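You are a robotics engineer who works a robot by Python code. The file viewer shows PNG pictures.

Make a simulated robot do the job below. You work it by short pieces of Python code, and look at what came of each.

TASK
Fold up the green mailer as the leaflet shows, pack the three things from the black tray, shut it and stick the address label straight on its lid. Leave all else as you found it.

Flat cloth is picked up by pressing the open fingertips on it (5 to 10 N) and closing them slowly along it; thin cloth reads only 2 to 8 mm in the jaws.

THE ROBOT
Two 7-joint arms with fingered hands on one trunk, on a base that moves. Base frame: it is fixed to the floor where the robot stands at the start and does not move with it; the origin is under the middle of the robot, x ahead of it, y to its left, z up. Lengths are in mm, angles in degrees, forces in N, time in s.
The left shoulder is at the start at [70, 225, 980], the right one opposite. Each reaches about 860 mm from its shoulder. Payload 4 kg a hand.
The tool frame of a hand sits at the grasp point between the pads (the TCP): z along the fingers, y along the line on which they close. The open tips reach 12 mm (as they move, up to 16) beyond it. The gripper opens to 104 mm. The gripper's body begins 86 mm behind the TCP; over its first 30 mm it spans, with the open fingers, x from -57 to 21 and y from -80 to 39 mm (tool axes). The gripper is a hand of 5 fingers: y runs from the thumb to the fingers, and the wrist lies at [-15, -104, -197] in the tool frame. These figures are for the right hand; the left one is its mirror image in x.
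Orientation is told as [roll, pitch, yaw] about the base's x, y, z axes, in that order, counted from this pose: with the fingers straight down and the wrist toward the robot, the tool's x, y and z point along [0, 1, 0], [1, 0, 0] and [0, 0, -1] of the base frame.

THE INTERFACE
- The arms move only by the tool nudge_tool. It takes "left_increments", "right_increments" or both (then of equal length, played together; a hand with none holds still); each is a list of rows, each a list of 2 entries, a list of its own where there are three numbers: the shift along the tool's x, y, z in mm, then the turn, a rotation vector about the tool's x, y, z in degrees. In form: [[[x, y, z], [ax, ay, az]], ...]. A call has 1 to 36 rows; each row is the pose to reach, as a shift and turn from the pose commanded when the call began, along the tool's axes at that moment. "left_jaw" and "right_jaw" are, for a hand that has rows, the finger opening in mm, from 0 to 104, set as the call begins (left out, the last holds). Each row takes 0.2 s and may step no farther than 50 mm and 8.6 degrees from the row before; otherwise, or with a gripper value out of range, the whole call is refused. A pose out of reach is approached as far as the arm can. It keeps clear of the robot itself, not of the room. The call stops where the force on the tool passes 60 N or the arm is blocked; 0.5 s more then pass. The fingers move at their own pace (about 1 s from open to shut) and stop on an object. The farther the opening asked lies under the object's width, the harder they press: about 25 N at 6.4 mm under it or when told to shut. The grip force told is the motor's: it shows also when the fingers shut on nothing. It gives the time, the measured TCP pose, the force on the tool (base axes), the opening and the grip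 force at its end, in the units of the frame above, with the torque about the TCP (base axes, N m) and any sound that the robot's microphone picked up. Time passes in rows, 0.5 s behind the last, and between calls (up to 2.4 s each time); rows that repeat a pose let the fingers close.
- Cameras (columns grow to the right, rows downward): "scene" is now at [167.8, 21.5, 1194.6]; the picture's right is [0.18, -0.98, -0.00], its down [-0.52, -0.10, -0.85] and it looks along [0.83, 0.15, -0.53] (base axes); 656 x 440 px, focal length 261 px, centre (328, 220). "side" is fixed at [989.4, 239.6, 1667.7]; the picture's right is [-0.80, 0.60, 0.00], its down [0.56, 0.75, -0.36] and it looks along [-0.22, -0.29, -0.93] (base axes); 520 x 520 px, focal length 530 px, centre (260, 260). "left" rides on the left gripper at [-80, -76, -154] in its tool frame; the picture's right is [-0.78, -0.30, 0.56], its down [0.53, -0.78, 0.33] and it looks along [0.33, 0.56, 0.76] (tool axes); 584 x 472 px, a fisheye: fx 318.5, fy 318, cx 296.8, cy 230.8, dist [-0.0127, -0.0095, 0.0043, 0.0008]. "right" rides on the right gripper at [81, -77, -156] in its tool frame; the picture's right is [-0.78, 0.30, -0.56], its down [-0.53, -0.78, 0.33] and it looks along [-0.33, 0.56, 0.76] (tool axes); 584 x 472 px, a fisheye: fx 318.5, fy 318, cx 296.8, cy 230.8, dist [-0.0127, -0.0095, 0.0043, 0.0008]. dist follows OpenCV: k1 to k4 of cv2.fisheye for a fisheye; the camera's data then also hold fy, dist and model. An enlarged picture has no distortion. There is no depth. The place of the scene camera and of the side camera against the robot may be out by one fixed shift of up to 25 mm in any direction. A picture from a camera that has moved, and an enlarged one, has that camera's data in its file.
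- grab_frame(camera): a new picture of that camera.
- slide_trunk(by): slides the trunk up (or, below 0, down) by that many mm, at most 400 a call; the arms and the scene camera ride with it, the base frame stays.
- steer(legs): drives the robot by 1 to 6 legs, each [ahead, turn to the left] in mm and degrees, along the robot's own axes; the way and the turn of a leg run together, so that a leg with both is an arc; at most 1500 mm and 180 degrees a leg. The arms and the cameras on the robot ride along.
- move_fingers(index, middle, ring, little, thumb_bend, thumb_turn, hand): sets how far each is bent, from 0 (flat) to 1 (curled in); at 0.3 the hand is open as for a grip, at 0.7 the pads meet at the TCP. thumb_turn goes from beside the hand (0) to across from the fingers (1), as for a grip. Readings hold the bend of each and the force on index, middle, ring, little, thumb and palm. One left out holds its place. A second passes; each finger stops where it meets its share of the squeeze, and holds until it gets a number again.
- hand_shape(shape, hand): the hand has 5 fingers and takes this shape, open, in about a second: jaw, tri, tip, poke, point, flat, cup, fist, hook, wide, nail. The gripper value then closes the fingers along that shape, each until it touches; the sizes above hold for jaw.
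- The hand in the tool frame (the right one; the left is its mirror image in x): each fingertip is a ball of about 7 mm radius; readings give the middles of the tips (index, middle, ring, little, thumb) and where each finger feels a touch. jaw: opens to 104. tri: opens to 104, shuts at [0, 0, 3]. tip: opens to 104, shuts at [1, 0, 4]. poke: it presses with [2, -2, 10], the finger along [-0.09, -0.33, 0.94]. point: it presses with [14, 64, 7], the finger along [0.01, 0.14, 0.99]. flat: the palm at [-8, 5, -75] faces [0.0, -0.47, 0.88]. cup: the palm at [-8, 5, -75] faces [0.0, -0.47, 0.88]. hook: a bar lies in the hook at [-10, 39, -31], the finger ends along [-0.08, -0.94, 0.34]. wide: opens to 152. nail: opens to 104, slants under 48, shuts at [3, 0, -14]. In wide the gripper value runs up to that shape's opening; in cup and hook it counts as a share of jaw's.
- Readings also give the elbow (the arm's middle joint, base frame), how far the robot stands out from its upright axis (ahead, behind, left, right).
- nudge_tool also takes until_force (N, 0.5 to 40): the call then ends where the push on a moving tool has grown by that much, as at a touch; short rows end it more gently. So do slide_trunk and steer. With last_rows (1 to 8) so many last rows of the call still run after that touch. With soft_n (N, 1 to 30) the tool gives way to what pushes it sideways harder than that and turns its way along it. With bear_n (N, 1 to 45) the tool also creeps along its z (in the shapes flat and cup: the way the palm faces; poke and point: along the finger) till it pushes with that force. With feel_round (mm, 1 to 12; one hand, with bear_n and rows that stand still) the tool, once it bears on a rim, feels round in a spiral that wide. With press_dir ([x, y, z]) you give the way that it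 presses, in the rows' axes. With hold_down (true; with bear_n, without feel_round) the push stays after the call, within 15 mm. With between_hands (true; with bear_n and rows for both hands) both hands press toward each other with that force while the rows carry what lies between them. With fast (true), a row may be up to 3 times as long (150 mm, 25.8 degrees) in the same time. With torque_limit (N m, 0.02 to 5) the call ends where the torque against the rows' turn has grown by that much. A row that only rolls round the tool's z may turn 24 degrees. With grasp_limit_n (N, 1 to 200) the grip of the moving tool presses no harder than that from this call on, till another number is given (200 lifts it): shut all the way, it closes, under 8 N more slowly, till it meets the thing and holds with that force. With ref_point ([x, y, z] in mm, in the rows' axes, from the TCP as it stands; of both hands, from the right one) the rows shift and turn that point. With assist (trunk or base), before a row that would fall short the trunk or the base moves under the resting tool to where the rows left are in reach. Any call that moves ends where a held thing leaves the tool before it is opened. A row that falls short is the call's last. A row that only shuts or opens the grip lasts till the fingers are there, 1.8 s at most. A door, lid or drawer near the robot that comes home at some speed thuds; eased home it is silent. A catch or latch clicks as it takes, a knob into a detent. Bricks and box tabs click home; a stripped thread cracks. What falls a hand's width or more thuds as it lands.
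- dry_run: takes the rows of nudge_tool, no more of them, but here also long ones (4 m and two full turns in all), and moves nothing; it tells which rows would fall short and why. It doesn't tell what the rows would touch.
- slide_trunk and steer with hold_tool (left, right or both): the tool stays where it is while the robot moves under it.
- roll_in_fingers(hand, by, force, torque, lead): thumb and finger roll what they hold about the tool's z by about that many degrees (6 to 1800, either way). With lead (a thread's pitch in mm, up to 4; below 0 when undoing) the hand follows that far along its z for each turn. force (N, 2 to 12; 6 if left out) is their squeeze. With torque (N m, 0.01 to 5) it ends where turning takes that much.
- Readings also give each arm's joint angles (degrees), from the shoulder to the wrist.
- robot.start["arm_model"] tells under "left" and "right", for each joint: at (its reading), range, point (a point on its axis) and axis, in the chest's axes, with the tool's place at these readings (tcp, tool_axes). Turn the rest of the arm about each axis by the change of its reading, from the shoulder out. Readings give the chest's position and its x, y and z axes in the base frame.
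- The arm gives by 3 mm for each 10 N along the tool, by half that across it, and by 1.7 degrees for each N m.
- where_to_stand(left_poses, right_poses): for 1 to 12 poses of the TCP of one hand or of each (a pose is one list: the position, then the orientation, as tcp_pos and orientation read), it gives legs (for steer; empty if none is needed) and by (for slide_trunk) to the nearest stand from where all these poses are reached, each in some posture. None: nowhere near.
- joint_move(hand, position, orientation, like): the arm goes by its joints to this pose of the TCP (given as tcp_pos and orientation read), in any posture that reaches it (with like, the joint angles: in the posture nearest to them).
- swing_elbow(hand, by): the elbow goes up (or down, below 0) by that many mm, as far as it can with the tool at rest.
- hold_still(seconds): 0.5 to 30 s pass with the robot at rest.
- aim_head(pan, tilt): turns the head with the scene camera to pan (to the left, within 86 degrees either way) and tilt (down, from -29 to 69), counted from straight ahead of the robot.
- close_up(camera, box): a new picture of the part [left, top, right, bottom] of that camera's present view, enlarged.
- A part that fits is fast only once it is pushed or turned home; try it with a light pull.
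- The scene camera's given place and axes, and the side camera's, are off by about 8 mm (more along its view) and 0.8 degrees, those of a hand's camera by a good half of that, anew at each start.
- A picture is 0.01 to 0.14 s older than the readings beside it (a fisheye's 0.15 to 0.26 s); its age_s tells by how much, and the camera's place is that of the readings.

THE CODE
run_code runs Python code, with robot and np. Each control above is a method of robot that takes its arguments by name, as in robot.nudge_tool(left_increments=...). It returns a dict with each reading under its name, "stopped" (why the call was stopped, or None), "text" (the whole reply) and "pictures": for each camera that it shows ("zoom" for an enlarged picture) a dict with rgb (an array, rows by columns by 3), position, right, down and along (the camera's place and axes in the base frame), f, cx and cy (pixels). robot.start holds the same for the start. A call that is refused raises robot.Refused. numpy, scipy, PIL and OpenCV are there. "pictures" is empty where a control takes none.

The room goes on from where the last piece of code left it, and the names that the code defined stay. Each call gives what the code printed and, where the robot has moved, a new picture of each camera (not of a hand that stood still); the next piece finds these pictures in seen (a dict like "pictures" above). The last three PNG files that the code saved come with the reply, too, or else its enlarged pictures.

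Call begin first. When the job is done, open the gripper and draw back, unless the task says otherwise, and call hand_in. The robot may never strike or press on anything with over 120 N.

Request:
begin()

```text
The code runs in /workdir/runs/start0.
time_s: 0.0
left_tcp_pos: [568.0, 203.8, 929.2]
left_orientation: [0.0, 0.1, 0.0]
left_force: [0.1, 0.3, -0.8]
left_ft_torque: [0.0, 0.0, -0.03]
left_gripper_width: 103.7
left_grasp_force: 0.1
left_shape: jaw
left_bend: [0.3, 0.3, 0.3, 0.3, 0.3, 0.97]
left_finger forces: [0.0, 0.0, 0.1, 0.1, 0.1, 0.1]
left_fingertips: [[-6.4, 58.7, 2.7], [11.2, 58.7, 3.9], [28.5, 59.6, -0.3], [42.7, 56.9, -18.7], [-0.1, -58.4, 2.6]]
left_joint angles: [68.4, 30.3, -30.0, 105.5, 44.4, -115.2, 37.5]
left_elbow: [347.1, 384.3, 886.8]
right_tcp_pos: [428.9, -560.4, 972.7]
right_orientation: [0.0, 0.0, 0.1]
right_force: [-0.1, 0.1, 0.9]
right_ft_torque: [0.03, 0.0, 0.0]
right_gripper_width: 103.7
right_grasp_force: 0.0
right_shape: jaw
right_bend: [0.3, 0.3, 0.3, 0.3, 0.3, 0.97]
right_finger forces: [0.1, 0.0, 0.0, 0.0, 0.0, 0.0]
right_fingertips: [[6.2, 57.3, 3.0], [-10.6, 58.9, 4.3], [-27.5, 59.1, -0.3], [-42.2, 56.7, -19.0], [-0.3, -59.2, 2.2]]
right_joint angles: [56.2, 95.4, -24.9, 92.1, 95.0, -84.1, -0.2]
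right_elbow: [59.5, -553.6, 1007.3]
trunk travel left (down, up): [-475.0, 465.0]
robot x, y, heading: [-2.3, 2.9, -0.2]
stands out: [644.0, 270.0, 461.0, 625.0]
chest position: [0.2, 0.1, 979.2]
chest axes: [[1.0, 0.0, -0.0001], [0.0, 1.0, 0.0001], [0.0001, -0.0001, 1.0]]
head pan, tilt: [10.3, 32.0]
at 0 s; pictures: scene, right, left, side
```

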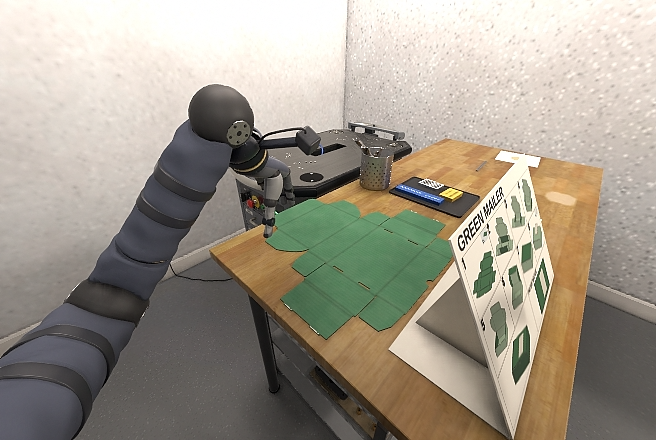

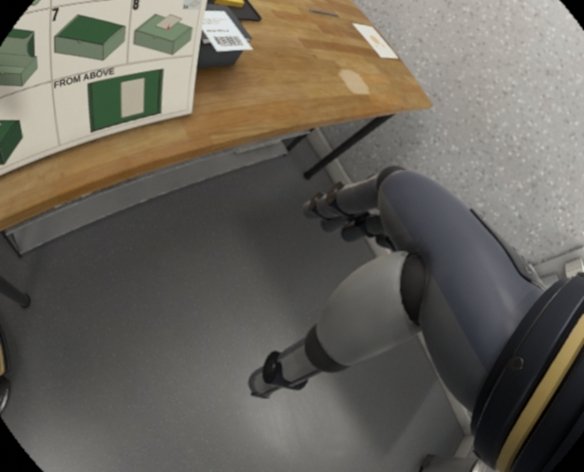

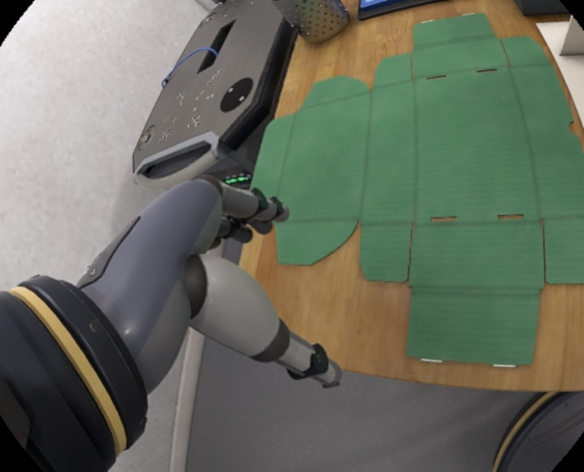

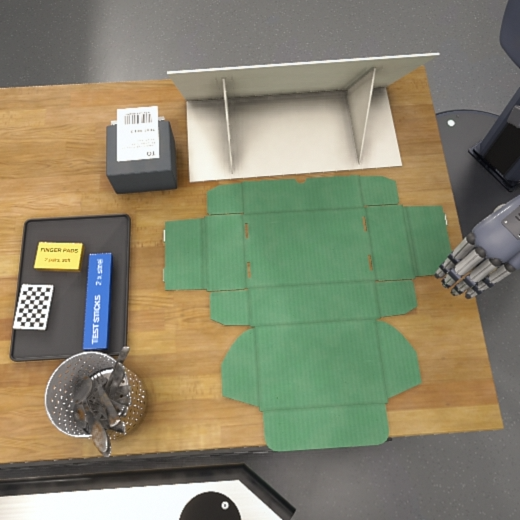

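```python
import time
print(robot.start.keys())
for k,v in robot.start['pictures'].items():
    print(k,{kk:vv for kk,vv in v.items() if kk!='rgb'})
print(robot.start['arm_model'])
r=robot.close_up(camera='scene',box=[440,150,570,440])
print(r['text'])
r=robot.close_up(camera='right',box=[0,0,260,200])
r=robot.close_up(camera='side',box=[150,160,470,470])
```

```text
dict_keys(['stopped', 'text', 'time_s', 'left_tcp_pos', 'left_orientation', 'left_force', 'left_ft_torque', 'left_gripper_width', 'left_grasp_force', 'left_shape', 'left_bend', 'left_finger forces', 'left_fingertips', 'left_joint angles', 'left_elbow', 'right_tcp_pos', 'right_orientation', 'right_force', 'right_ft_torque', 'right_gripper_width', 'right_grasp_force', 'right_shape', 'right_bend', 'right_finger forces', 'right_fingertips', 'right_joint angles', 'right_elbow', 'trunk travel left (down, up)', 'robot x, y, heading', 'stands out', 'chest position', 'chest axes', 'head pan, tilt', 'pictures', 'arm_model'])
scene {'position': array([ 167.8,   21.5, 1194.6]), 'right': array([ 1.796e-01, -9.837e-01, -1.000e-04]), 'down': array([-0.522 , -0.0952, -0.8476]), 'along': array([ 0.8338,  0.1523, -0.5306]), 'f': 260.7, 'cx': 328.0, 'cy': 220.0, 'age_s': 0.043}
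right {'position': array([ 351.7, -479.4, 1128.8]), 'right': array([ 0.2951, -0.776 ,  0.5573]), 'down': array([-0.777 , -0.5344, -0.3327]), 'along': array([ 0.5561, -0.3349, -0.7607]), 'f': 318.5, 'cx': 296.8, 'cy': 230.8, 'fy': 318.0, 'dist': array([-0.0127, -0.0095,  0.0043,  0.0008]), 'model': 'fisheye', 'age_s': 0.18}
left {'position': array([ 490.6,  123.4, 1080.9]), 'right': array([-0.2975, -0.7758, -0.5565]), 'down': array([-0.7764,  0.5358, -0.3318]), 'along': array([ 0.5556,  0.3333, -0.7617]), 'f': 318.5, 'cx': 296.8, 'cy': 230.8, 'fy': 318.0, 'dist': array([-0.0127, -0.0095,  0.0043,  0.0008]), 'model': 'fisheye', 'age_s': 0.185}
side {'position': array([ 989.4,  239.6, 1667.7]), 'right': array([-0.8008,  0.5989,  0.    ]), 'down': array([ 0.5581,  0.7462, -0.3628]), 'along': array([-0.2173, -0.2906, -0.9318]), 'f': 530.1, 'cx': 260.0, 'cy': 260.0, 'age_s': 0.035}
{'left': {'at': [68.41, 30.29, -29.96, 105.53, 44.39, -115.17, 37.46], 'range': [[-66.0, 170.0], [-23.0, 147.0], [-147.0, 147.0], [2.0, 144.0], [-164.0, 164.0], [-115.0, 115.0], [-172.0, 172.0]], 'point': [[69.9, 155.1, 0.1], [69.9, 225.1, 0.0], [149.4, 275.0, -31.4], [345.9, 382.9, -90.5], [395.9, 335.7, -16.3], [462.9, 219.7, 146.5], [496.0, 219.7, 102.5]], 'axis': [[0.0, -1.0, 0.0001], [0.3679, 0.0001, 0.9299], [-0.803, -0.5043, 0.3177], [0.2225, -0.7482, -0.6251], [-0.3178, 0.5504, -0.772], [-0.4858, -0.7938, -0.366], [-0.6018, 0.0001, 0.7986]], 'slides': [False, False, False, False, False, False, False], 'tcp': [567.3, 204.7, -50.8], 'tool_axes': [[0.0, 1.0, 0.0], [1.0, 0.0, 0.0], [0.0, 0.0, -1.0]]}, 'right': {'at': [56.16, 95.45, -24.94, 92.12, 94.95, -84.13, -0.19], 'range': [[-66.0, 170.0], [-23.0, 147.0], [-147.0, 147.0], [2.0, 144.0], [-164.0, 164.0], [-115.0, 115.0], [-172.0, 172.0]], 'point':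 [[69.9, -154.9, 0.1], [69.9, -224.9, 0.1], [62.1, -323.4, 5.3], [60.9, -554.2, 28.0], [144.9, -574.4, 80.7], [325.3, -575.1, 189.7], [358.4, -575.1, 145.8]], 'axis': [[0.0, -1.0, 0.0001], [-0.5568, -0.0001, -0.8307], [-0.0789, -0.9955, 0.053], [-0.515, 0.0862, 0.8529], [0.8559, -0.0031, 0.5171], [-0.0026, -1.0, -0.0017], [0.602, -0.0002, -0.7985]], 'slides': [False, False, False, False, False, False, False], 'tcp': [429.8, -560.1, -7.5], 'tool_axes': [[0.0, 1.0, -0.0002], [1.0, 0.0, 0.0002], [0.0002, -0.0002, -1.0]]}}
1.52 times; it has an f, cx and cy of its own
at 0 s; pictures: 002_zoom.png, 003_zoom.png, 004_zoom.png
```

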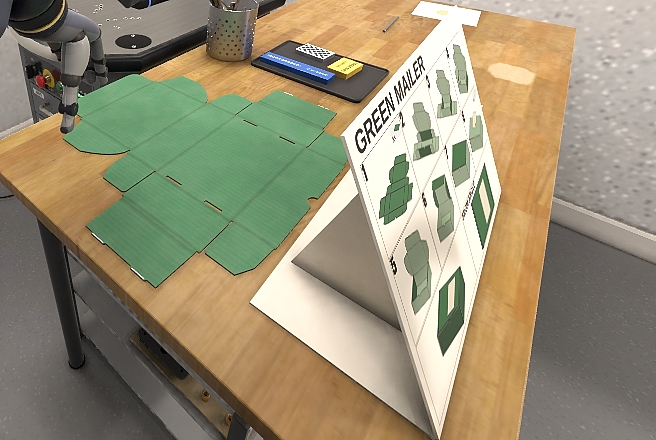

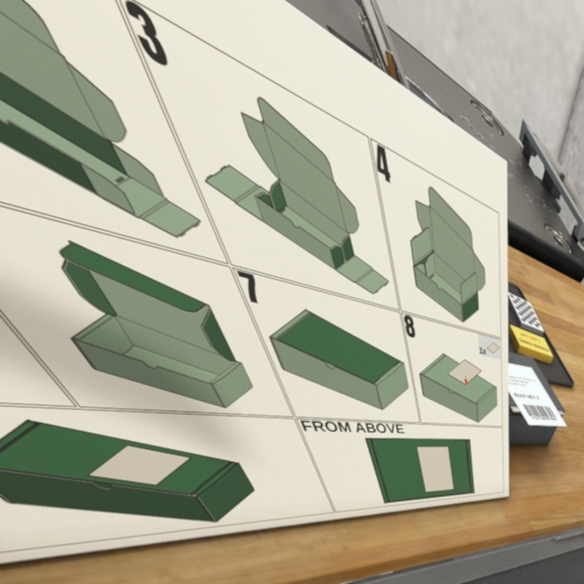

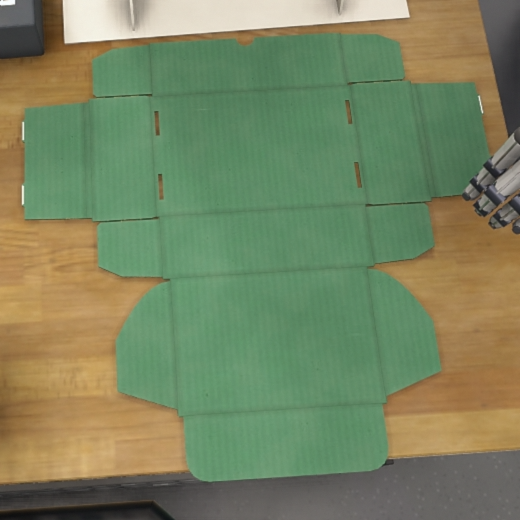

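```python
lib = r'''
import numpy as np, cv2, json
from scipy.spatial.transform import Rotation as Rot, Slerp
from PIL import Image
np.set_printoptions(precision=1, suppress=True, linewidth=160)
R0=np.array([[0,1,0],[1,0,0],[0,0,-1]],float).T
def o2R(o): return Rot.from_euler('xyz',o,degrees=True).as_matrix()@R0
def R2o(R): return Rot.from_matrix(R@R0.T).as_euler('xyz',degrees=True)
def rotax(a,deg):
    a=np.array(a,float);return Rot.from_rotvec(a/np.linalg.norm(a)*np.radians(deg)).as_matrix()
def unit(v):
    v=np.array(v,float);return v/np.linalg.norm(v)
def camR(c):
    M=np.array([c['right'],c['down'],c['along']],float).T
    u,s,vt=np.linalg.svd(M);return u@vt
def proj(c,P):
    P=np.array(P,float); one=P.ndim==1; P=np.atleast_2d(P)
    q=(P-np.array(c['position']))@camR(c)
    if c.get('model')=='fisheye':
        r=np.hypot(q[:,0],q[:,1]);th=np.arctan2(r,q[:,2]);k=c['dist']
        td=th*(1+k[0]*th**2+k[1]*th**4+k[2]*th**6+k[3]*th**8)
        s=td/np.maximum(r,1e-9)
        uv=np.stack([c['f']*q[:,0]*s+c['cx'],c['fy']*q[:,1]*s+c['cy']],1)
    else:
        uv=np.stack([c['f']*q[:,0]/q[:,2]+c['cx'],c.get('fy',c['f'])*q[:,1]/q[:,2]+c['cy']],1)
    return uv[0] if one else uv
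def ray(c,uv):
    x=(uv[0]-c['cx'])/c['f'];y=(uv[1]-c['cy'])/c.get('fy',c['f'])
    if c.get('model')=='fisheye':
        td=np.hypot(x,y);k=c['dist'];th=td
        for i in range(20):
            th=td/(1+k[0]*th**2+k[1]*th**4+k[2]*th**6+k[3]*th**8)
        d=np.array([x/max(td,1e-9)*np.sin(th),y/max(td,1e-9)*np.sin(th),np.cos(th)])
    else: d=unit([x,y,1])
    return np.array(c['position'],float),camR(c)@d
def onz(c,uv,z):
    p,d=ray(c,uv);return p+d*(z-p[2])/d[2]
def onplane(c,uv,p0,n):
    p,d=ray(c,uv);return p+d*np.dot(np.array(p0)-p,n)/np.dot(d,n)
def tri(obs):
    A=np.zeros((3,3));b=np.zeros(3);rs=[]
    for c,uv in obs:
        p,d=ray(c,uv);M=np.eye(3)-np.outer(d,d);A+=M;b+=M@p;rs.append((p,M))
    X=np.linalg.solve(A,b)
    return X,np.array([np.linalg.norm(M@(X-p)) for p,M in rs])
def save(name,img,s=1):
    img=np.ascontiguousarray(img)
    if s!=1: img=cv2.resize(img,None,fx=s,fy=s,interpolation=cv2.INTER_CUBIC)
    Image.fromarray(img).save(name)
def warp(c,o,ex,ey,w,h,s):
    # picture of the plane o+ex*i/s+ey*j/s
    i,j=np.meshgrid(np.arange(int(w*s)),np.arange(int(h*s)))
    P=np.array(o,float)+i.reshape(-1,1)/s*np.array(ex,float)+j.reshape(-1,1)/s*np.array(ey,float)
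    uv=proj(c,P).astype(np.float32)-0.5
    return cv2.remap(np.ascontiguousarray(c['rgb']),uv[:,0].reshape(i.shape),uv[:,1].reshape(i.shape),cv2.INTER_CUBIC)
'''
open('lib.py','w').write(lib)
exec(lib)
S=robot.start['pictures']
for nm,a,b,c in [('near side flap corner R',(326,339),(534,365),(446,206)),('near side flap corner L',(280,300),(407,358),(455,274)),('far flap L',(409,209),(413,24),(165,290))]:
    print(nm,tri([(S['scene'],a),(S['left'],b),(S['side'],c)]),tri([(S['scene'],a),(S['left'],b)]))
save('a.png',S['scene']['rgb'],2)
save('b.png',S['side']['rgb'],2)
```

```text
near side flap corner R (array([442.9,  84. , 773.5]), array([ 9.1, 11.5,  7. ])) (array([449.8,  84.2, 755.6]), array([7.3, 7.3]))
near side flap corner L (array([515.8, 192.4, 767.9]), array([6.3, 7.2, 1.7])) (array([519.1, 194.9, 760.9]), array([6.3, 6.3]))
far flap L (array([952.1, -94.7, 761.4]), array([14.2, 18. ,  4.8])) (array([1022.6, -113.1,  717.8]), array([12.8, 12.8]))
at 0 s; pictures: a.png, b.png
```

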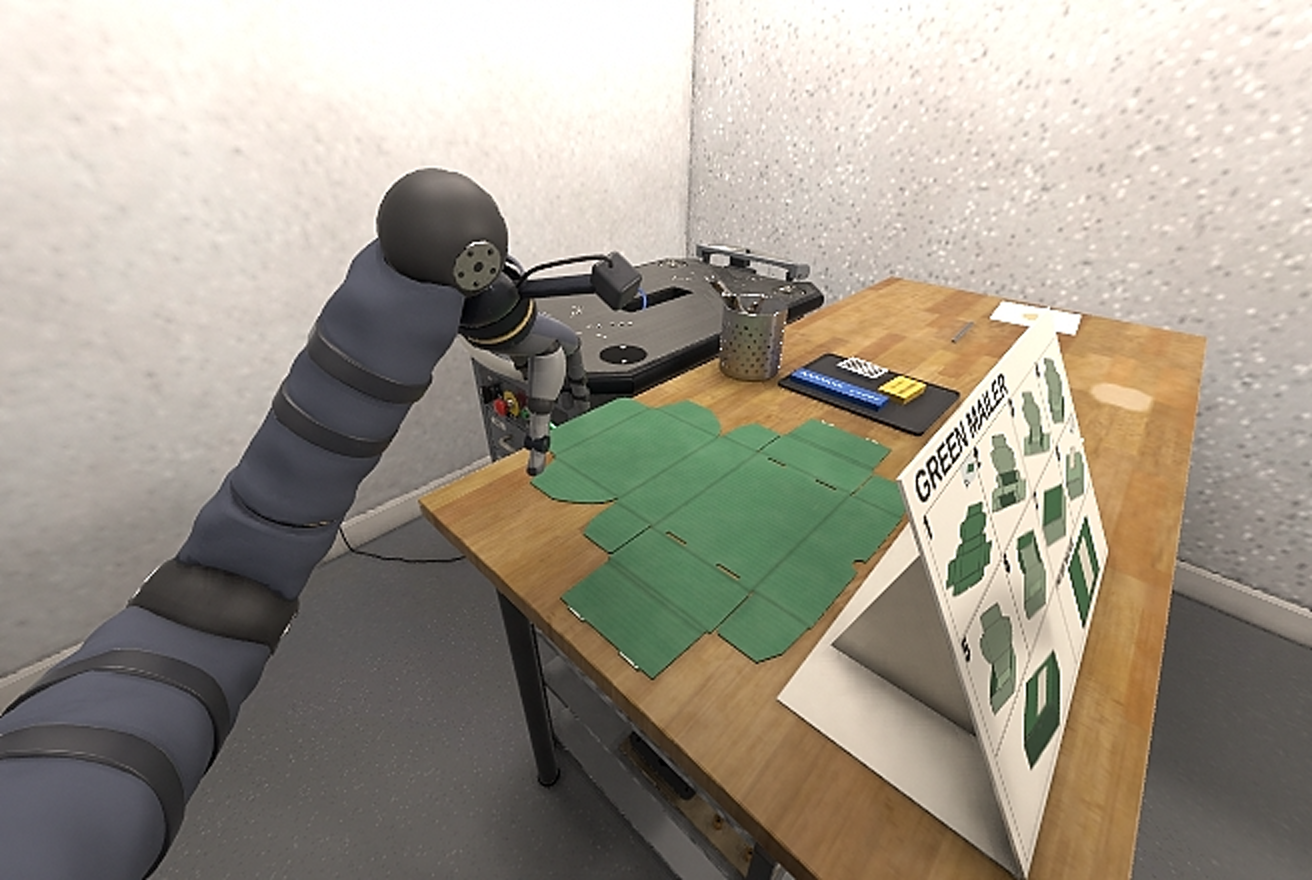

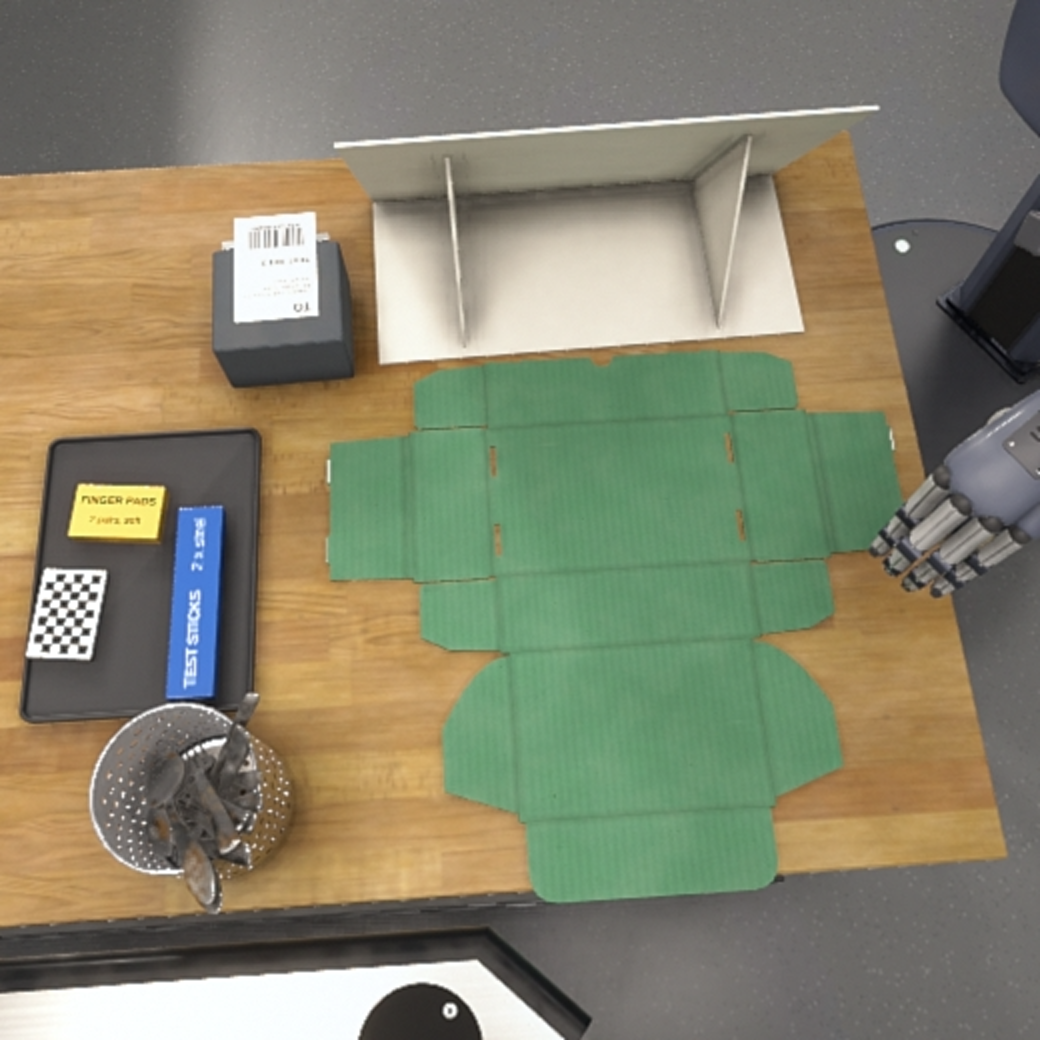

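```python
def topmap(c,z,x0,x1,y0,y1,s=1,grid=100):
    # picture with x up, y left
    im=warp(c,[x1,y1,z],[0,-1,0],[-1,0,0],y1-y0,x1-x0,s).copy()
    if grid:
        for x in range(int(np.ceil(x0/grid)*grid),int(x1),grid):
            v=int((x1-x)*s);cv2.line(im,(0,v),(im.shape[1],v),(255,0,0),1);cv2.putText(im,str(x),(2,v-2),0,0.4,(255,255,0),1)
        for y in range(int(np.ceil(y0/grid)*grid),int(y1),grid):
            u=int((y1-y)*s);cv2.line(im,(u,0),(u,im.shape[0]),(255,0,0),1);cv2.putText(im,str(y),(u+2,12),0,0.4,(255,255,0),1)
    return im
save('a.png',topmap(S['side'],762,0,1400,-700,700,0.75))
save('b.png',topmap(S['scene'],762,100,2000,-1300,700,0.5))
for uv in [(425,66),(503,428),(0,88),(0,462)]: print(onz(S['side'],uv,760))
for uv in [(210,250),(446,139),(603,169)]: print(onz(S['scene'],uv,760))
```

```text
[ 227.4 -188.9  760. ]
[636.  430.8 760. ]
[ 983.1 -681.9  760. ]
[1318.6  -14.8  760. ]
[646.9 427.4 760. ]
[1919.3 -406.7  760. ]
[ 1508.1 -1010.8   760. ]
at 0 s; pictures: a.png, b.png
```

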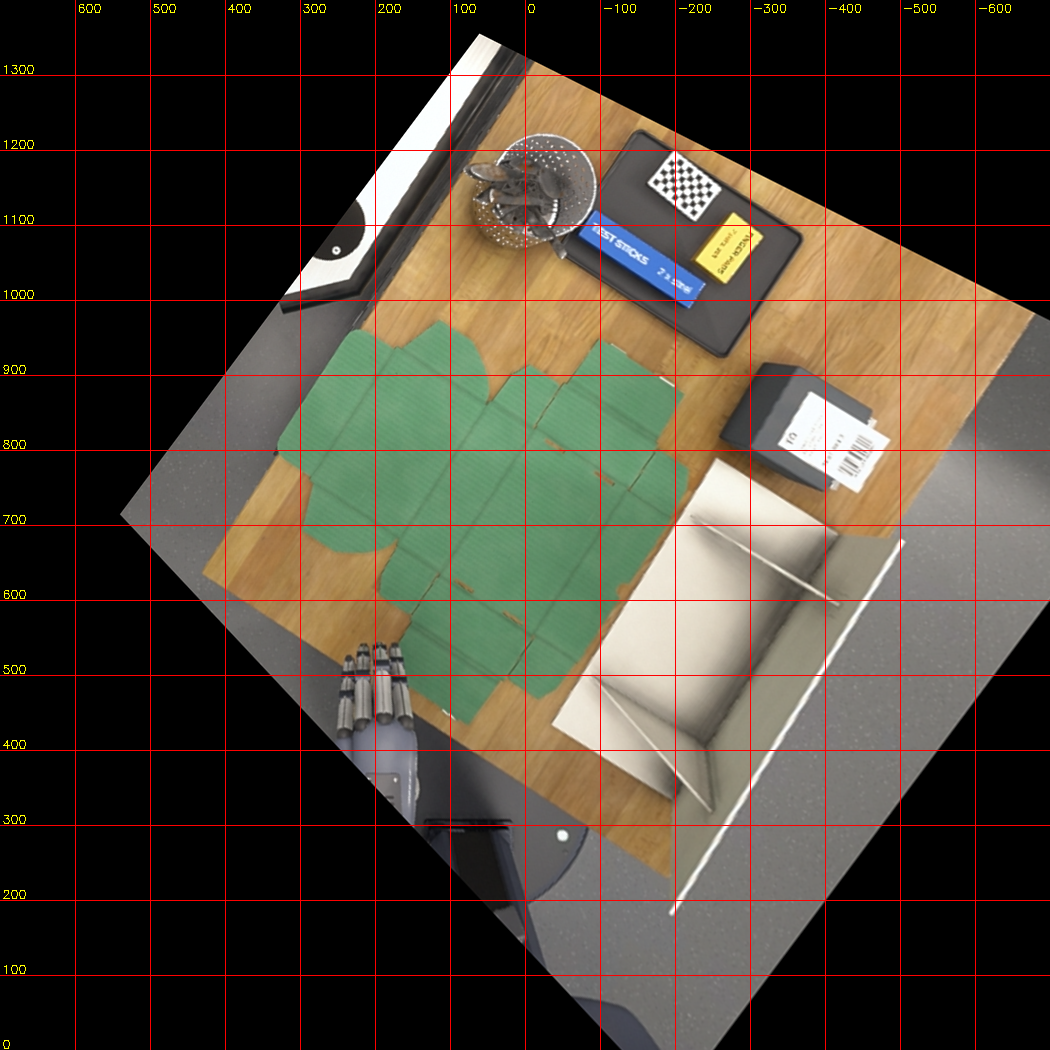

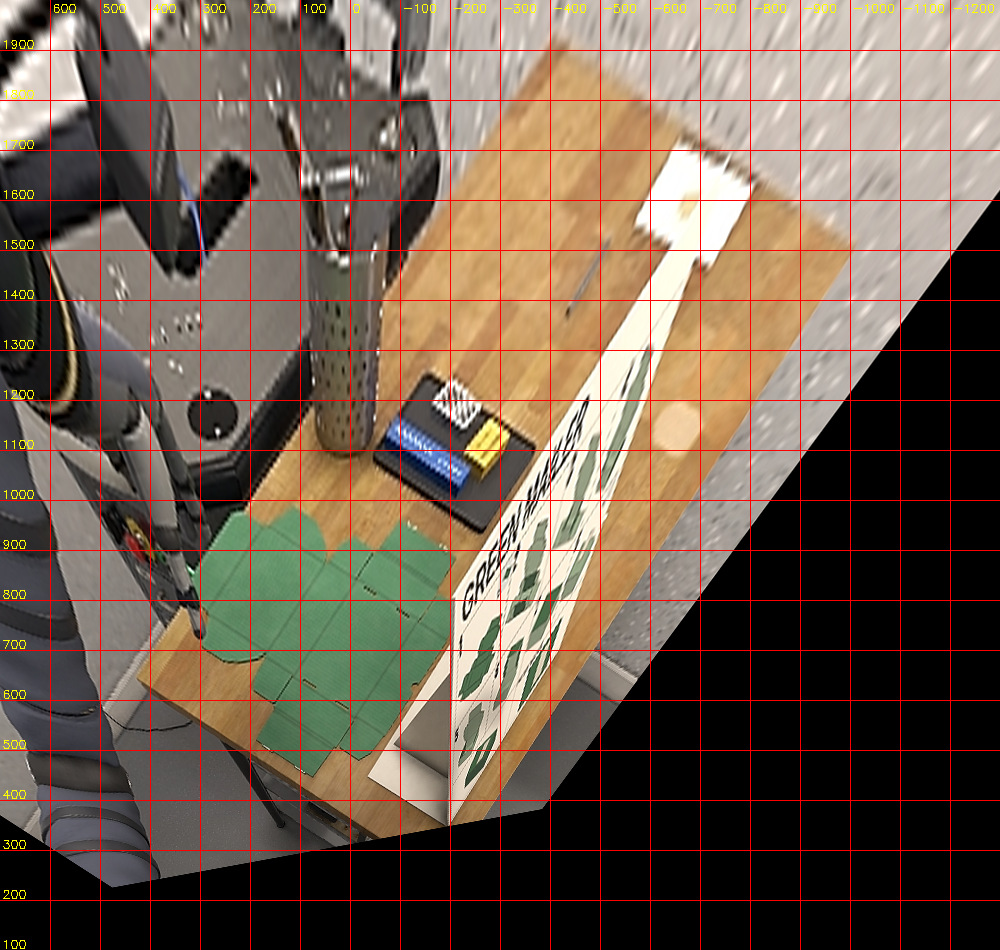

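```python
lib2 = r'''
ST={'r':robot.start} if 'ST' not in globals() else ST
LOG=[] if 'LOG' not in globals() else LOG
def upd(r):
    if 'left_tcp_pos' in r: ST['r']=r
    return r
def pose(h):
    r=ST['r'];return np.array(r[h+'_tcp_pos'],float),o2R(r[h+'_orientation'])
def interp(start,wps,step=25,astep=6):
    out=[];p0,Ra=start
    for p1,Rb in wps:
        p1=np.array(p1,float)
        if Rb is None: Rb=Ra
        rv=Rot.from_matrix(Ra.T@Rb).as_rotvec()
        n=max(1,int(np.ceil(max(np.linalg.norm(p1-p0)/step,np.degrees(np.linalg.norm(rv))/astep)-1e-6)))
        for i in range(1,n+1):
            t=i/n;out.append((p0+(p1-p0)*t,Ra@Rot.from_rotvec(rv*t).as_matrix()))
        p0,Ra=p1,Rb
    return out
def torows(start,poses):
    p0,Ra=start
    return [[[round(float(x),3) for x in Ra.T@(p-p0)],[round(float(x),3) for x in np.degrees(Rot.from_matrix(Ra.T@Rb).as_rotvec())]] for p,Rb in poses]
def dry(h,wps):
    s=pose(h)
    r=robot.dry_run(**{h+'_increments':torows(s,[(np.array(p,float),R) for p,R in wps])})
    return r['text']
'''
open('lib2.py','w').write(lib2)
exec(lib2)
# camera frames in tool axes
CAMT={'right':(np.array([81,-77,-156.]),None),'left':(np.array([-80,-76,-154.]),None)}
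for h in ['left','right']:
    p,R=pose(h);c=S[h]
    CAMT[h]=(R.T@(c['position']-p),R.T@camR(c)); print(h,CAMT[h][0],np.round(CAMT[h][1],3).tolist())
p,R=pose('right')
for o in [[0,-30,50],[20,-30,45],[0,-35,60]]:
    Rn=o2R(o); pc=np.array([270,-600,1000.]); pt=pc-Rn@CAMT['right'][0]
    print(o,pt,Rn@CAMT['right'][1][:,2]*100,'wrist',pt+Rn@[-15,-104,-197])
    print(dry('right',[(pt,Rn)]))
```

```text
left [ -80.4  -77.7 -151.6] [[-0.776, 0.536, 0.333], [-0.297, -0.776, 0.557], [0.557, 0.333, 0.761]]
right [  81.1  -77.1 -156.1] [[-0.777, -0.533, -0.336], [0.294, -0.778, 0.555], [-0.557, 0.333, 0.761]]
[0, -30, 50] [ 425.2 -541.2  903.3] [ 81.1  44.4 -38.1] wrist [ 315.5 -695.3 1021.9]
every row is in reach
right fingertips at the last pose, as now bent (base frame): [[455.0, -497.0, 929.0], [469.0, -507.0, 929.0], [481.0, -520.0, 932.0], [485.0, -538.0, 948.0], [394.0, -579.0, 872.0]]
[20, -30, 45] [ 395.  -507.3  887.5] [ 67.3  59.4 -44.1] wrist [ 325.3 -692.2  991.3]
every row is in reach
right fingertips at the last pose, as now bent (base frame): [[427.0, -466.0, 915.0], [441.0, -475.0, 910.0], [454.0, -486.0, 908.0], [463.0, -506.0, 918.0], [360.0, -542.0, 856.0]]
[0, -35, 60] [ 416.6 -508.4  916.3] [ 73.7  60.4 -30.5] wrist [ 330.5 -687.5 1018.1]
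every row is in reach
right fingertips at the last pose, as now bent (base frame): [[437.0, -462.0, 947.0], [453.0, -470.0, 946.0], [466.0, -480.0, 950.0], [473.0, -499.0, 964.0], [394.0, -549.0, 880.0]]
at 0 s; pictures: scene, side
```

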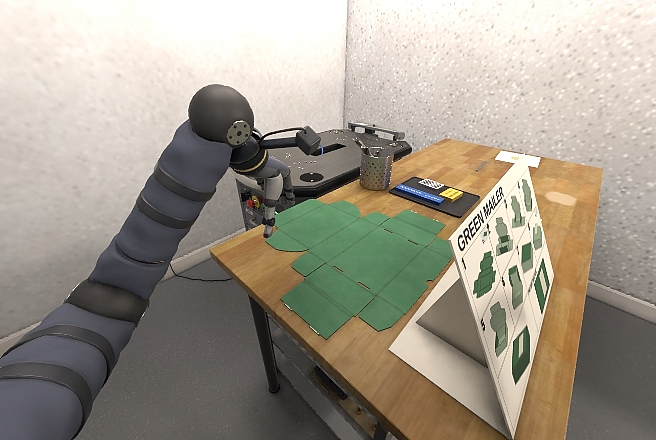

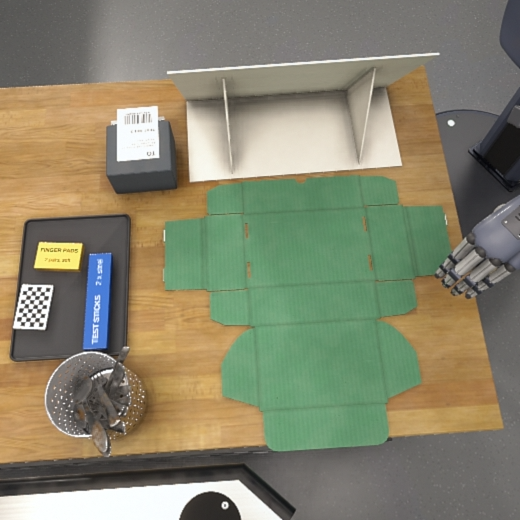

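```python
lib3 = r'''
CMD={} if 'CMD' not in globals() else CMD
def brief(r,hands=('left','right')):
    s='t=%.1f stop=%s'%(r.get('time_s',-1),r.get('stopped'))
    for h in hands:
        s+='\n %s p=%s o=%s F=%s T=%s w=%s g=%s ff=%s'%(h[0],r[h+'_tcp_pos'],r[h+'_orientation'],r[h+'_force'],r[h+'_ft_torque'],r[h+'_gripper_width'],r[h+'_grasp_force'],r[h+'_finger forces'])
    known=('time_s','left_','right_','trunk travel','robot x','stands out','chest ','head pan')
    for ln in r['text'].split('\n'):
        if ln.strip() and not ln.startswith(known): s+='\n  > '+ln
    print(s)
def base(h,sync):
    if sync or h not in CMD: CMD[h]=pose(h)
    return CMD[h]
def play(L=None,R=None,sync=True,quiet=False,**kw):
    """L,R: lists of absolute poses (p,R), one per row"""
    n=max(len(L or []),len(R or []))
    seq={}
    for h,s in (('left',L),('right',R)):
        if s: seq[h]=list(s)+[s[-1]]*(n-len(s)); base(h,sync)
    i=0
    while i<n:
        a=dict(kw)
        for h in seq: a[h+'_increments']=torows(CMD[h],seq[h][i:i+36])
        r=upd(robot.nudge_tool(**a));LOG.append(r['text'])
        if r['stopped']:
            for h in seq: CMD[h]=pose(h)
            break
        for h in seq: CMD[h]=seq[h][min(i+36,n)-1]
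        i+=36
    if not quiet or r['stopped']: brief(r,list(seq))
    return r
def go(L=None,R=None,step=30,astep=7,sync=True,hold=0,**kw):
    d={}
    for k,h,w in (('L','left',L),('R','right',R)):
        if w is None: continue
        if isinstance(w,tuple): w=[w]
        d[k]=interp(base(h,sync),w,step,astep); d[k]+=[d[k][-1]]*hold
    return play(sync=False,**d,**kw)
def grab(cam):
    r=robot.grab_frame(camera=cam);return list(r['pictures'].values())[0]
def zoom(cam,box):
    r=robot.close_up(camera=cam,box=[int(round(b)) for b in box]);return list(r['pictures'].values())[0]
'''
open('lib3.py','w').write(lib3)
exec(lib3)
r=go(R=(np.array([400,-520,930.]),o2R([0,-35,62])))
print(r['text'])
```

```text
t=2.7 stop=None
 r p=[402.0, -521.1, 929.6] o=[-0.3, -35.3, 62.3] F=[1.2, -0.4, -0.3] T=[0.01, 0.02, 0.01] w=103.7 g=0.1 ff=[0.1, 0.1, 0.0, 0.0, 0.1, 0.0]
  > right joints allow a turn about the tool's z of: [250.0, -30.0]
time_s: 2.7
left_tcp_pos: [568.1, 203.6, 929.0]
left_orientation: [0.0, 0.1, 0.0]
left_force: [0.1, -0.5, -0.8]
left_ft_torque: [0.04, 0.01, 0.04]
left_gripper_width: 103.7
left_grasp_force: 0.1
left_shape: jaw
left_bend: [0.3, 0.3, 0.3, 0.3, 0.3, 0.97]
left_finger forces: [0.0, 0.0, 0.0, 0.0, 0.0, 0.0]
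left_fingertips: [[-6.4, 58.7, 2.7], [11.2, 58.7, 3.9], [28.5, 59.6, -0.3], [42.7, 56.9, -18.7], [-0.1, -58.4, 2.6]]
left_joint angles: [68.4, 30.3, -30.0, 105.5, 44.4, -115.1, 37.5]
left_elbow: [347.1, 384.3, 886.8]
right_tcp_pos: [402.0, -521.1, 929.6]
right_orientation: [-0.3, -35.3, 62.3]
right_force: [1.2, -0.4, -0.3]
right_ft_torque: [0.01, 0.02, 0.01]
right_gripper_width: 103.7
right_grasp_force: 0.1
right_shape: jaw
right_bend: [0.3, 0.3, 0.3, 0.3, 0.3, 0.97]
right_finger forces: [0.1, 0.1, 0.0, 0.0, 0.1, 0.0]
right_fingertips: [[6.2, 57.3, 3.0], [-10.6, 58.9, 4.3], [-27.5, 59.1, -0.3], [-42.2, 56.7, -19.0], [-0.3, -59.2, 2.2]]
right_joint angles: [72.8, 97.2, -66.6, 71.8, 162.0, -89.2, -83.0]
right_elbow: [49.7, -553.9, 993.1]
right joints allow a turn about the tool's z of: [250.0, -30.0]
trunk travel left (down, up): [-475.0, 465.0]
robot x, y, heading: [-2.3, 2.9, -0.2]
stands out: [644.0, 270.0, 460.0, 762.0]
chest position: [0.3, -0.0, 979.2]
chest axes: [[1.0, 0.0, -0.0002], [0.0, 1.0, 0.0002], [0.0002, -0.0002, 1.0]]
head pan, tilt: [10.3, 32.0]
at 3 s; pictures: scene, right, side
```

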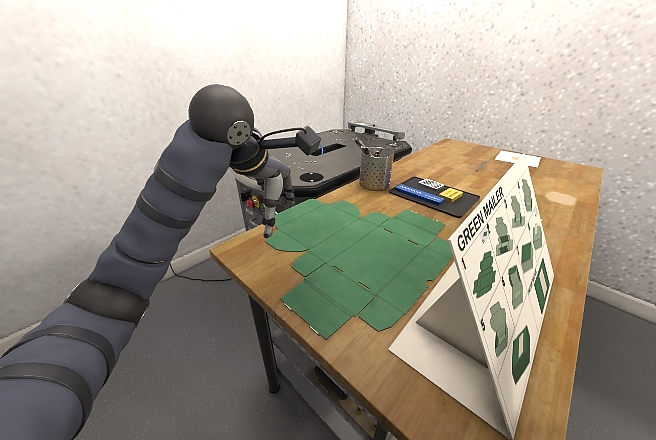

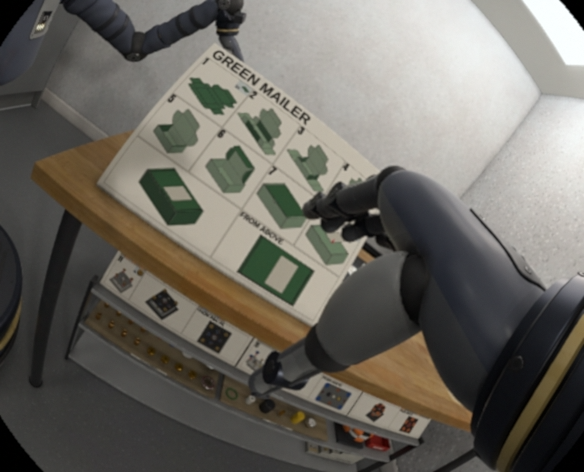

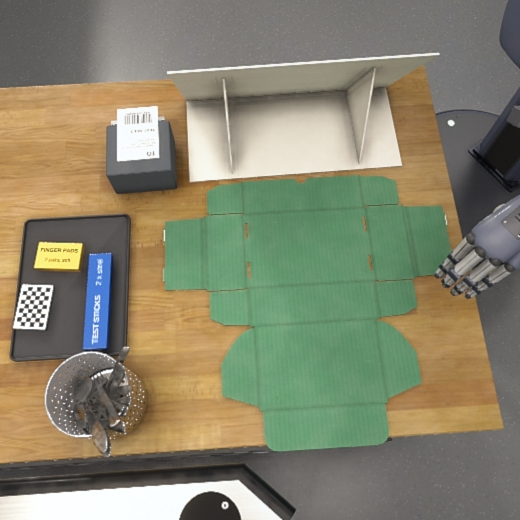

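```python
Z=[zoom('right',b) for b in ([150,40,300,190],[95,100,245,250],[240,110,380,250],[220,190,360,330])]
c=grab('right')
# leaflet plane from corners
bl=onz(c,(98,185),762);br=onz(c,(314,327),762);print(bl,br)
tl,_=tri([(c,(216,42)),(S['scene'],(450,240)),(S['side'],(439,54))]);print(tl,_)
ex=unit(br-bl);ey=unit((bl-tl)-ex*np.dot(bl-tl,ex));w=np.linalg.norm(br-bl);h=np.dot(bl-tl,ey);print(w,h)
o=bl-ey*h
acc=None
for z in Z:
    im=warp(z,o-ex*10-ey*10,ex,ey,w+20,h+20,3.2)
    m=im.sum(2)>0
    m=cv2.erode(m.astype(np.uint8),np.ones((9,9)))>0
    if acc is None: acc=warp(c,o-ex*10-ey*10,ex,ey,w+20,h+20,3.2)
    acc[m]=im[m]
save('a.png',acc)
```

```text
[ 333.4 -204.   762. ] [ 682.3 -409.7  762. ]
[ 413.   -67.9 1022.1] [5.6 5.  1.7]
405.0584007888115 304.1502418489615
at 3 s; pictures: a.png
```

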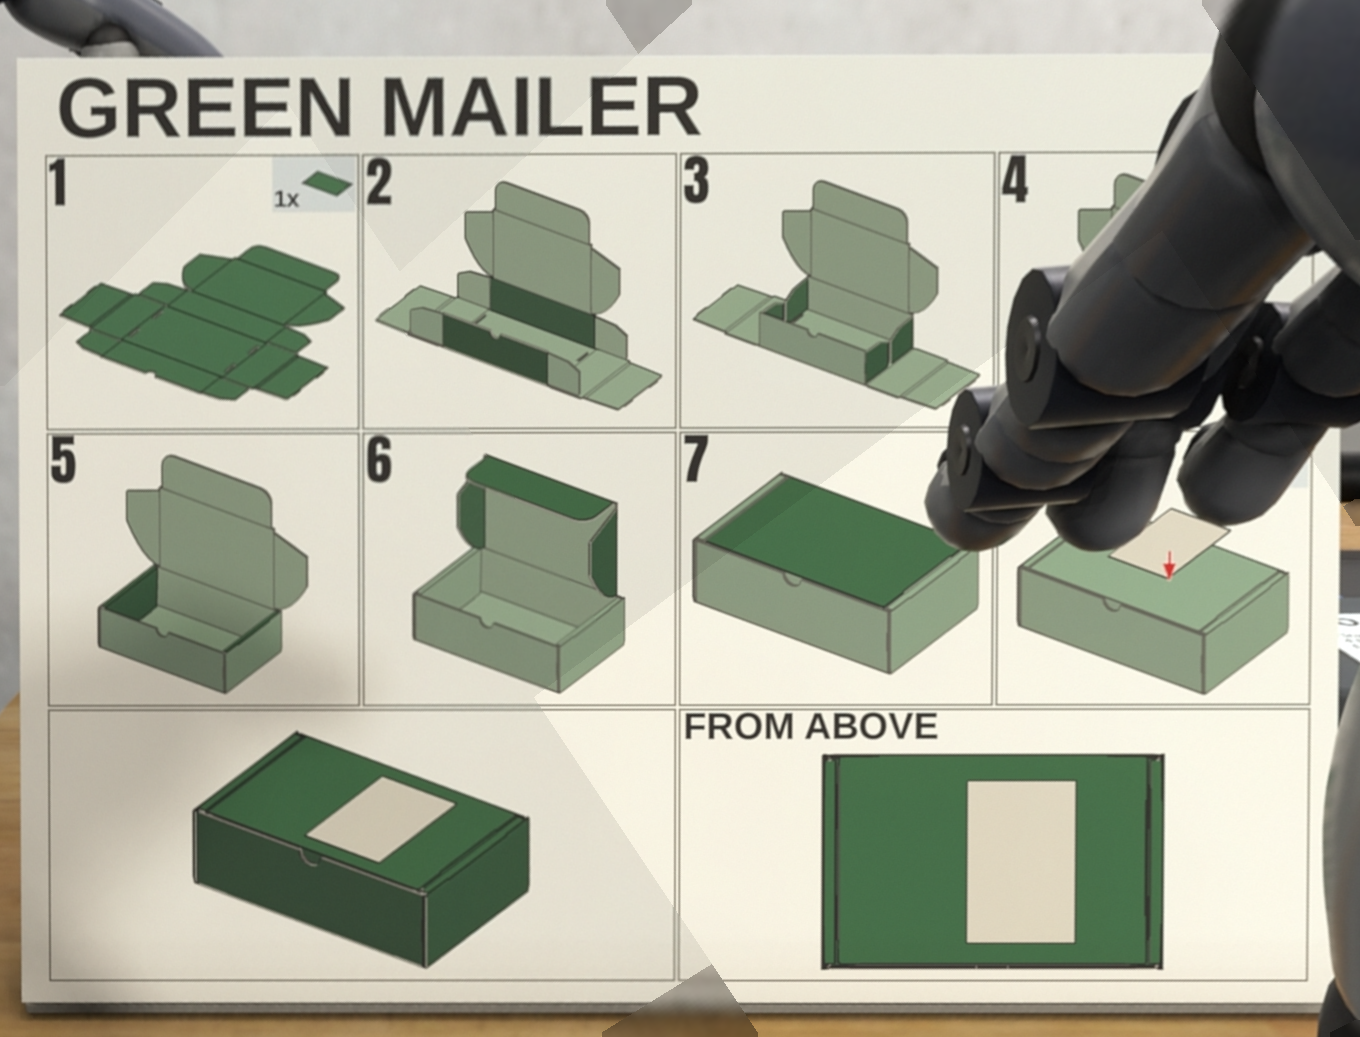

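```python
LEAF=acc
ims=[]
for pan,tilt in [(70,50),(10,69),(-70,50),(-30,30)]:
    r=upd(robot.aim_head(pan=pan,tilt=tilt)); c=r['pictures'].get('scene') or grab('scene'); ims.append(c['rgb'])
save('a.png',np.vstack([np.hstack(ims[:2]),np.hstack(ims[2:])]))
r=upd(robot.aim_head(pan=5,tilt=40))
c=grab('scene')
uv=proj(c,[500,60,762]);z=zoom('scene',[uv[0]-75,uv[1]-50,uv[0]+75,uv[1]+50]);save('b.png',z['rgb'],2)
z=zoom('left',[380,250,560,400]);save('c.png',z['rgb'],1.6)
```

```text
at 11 s; pictures: scene, side, a.png, b.png, c.png
```

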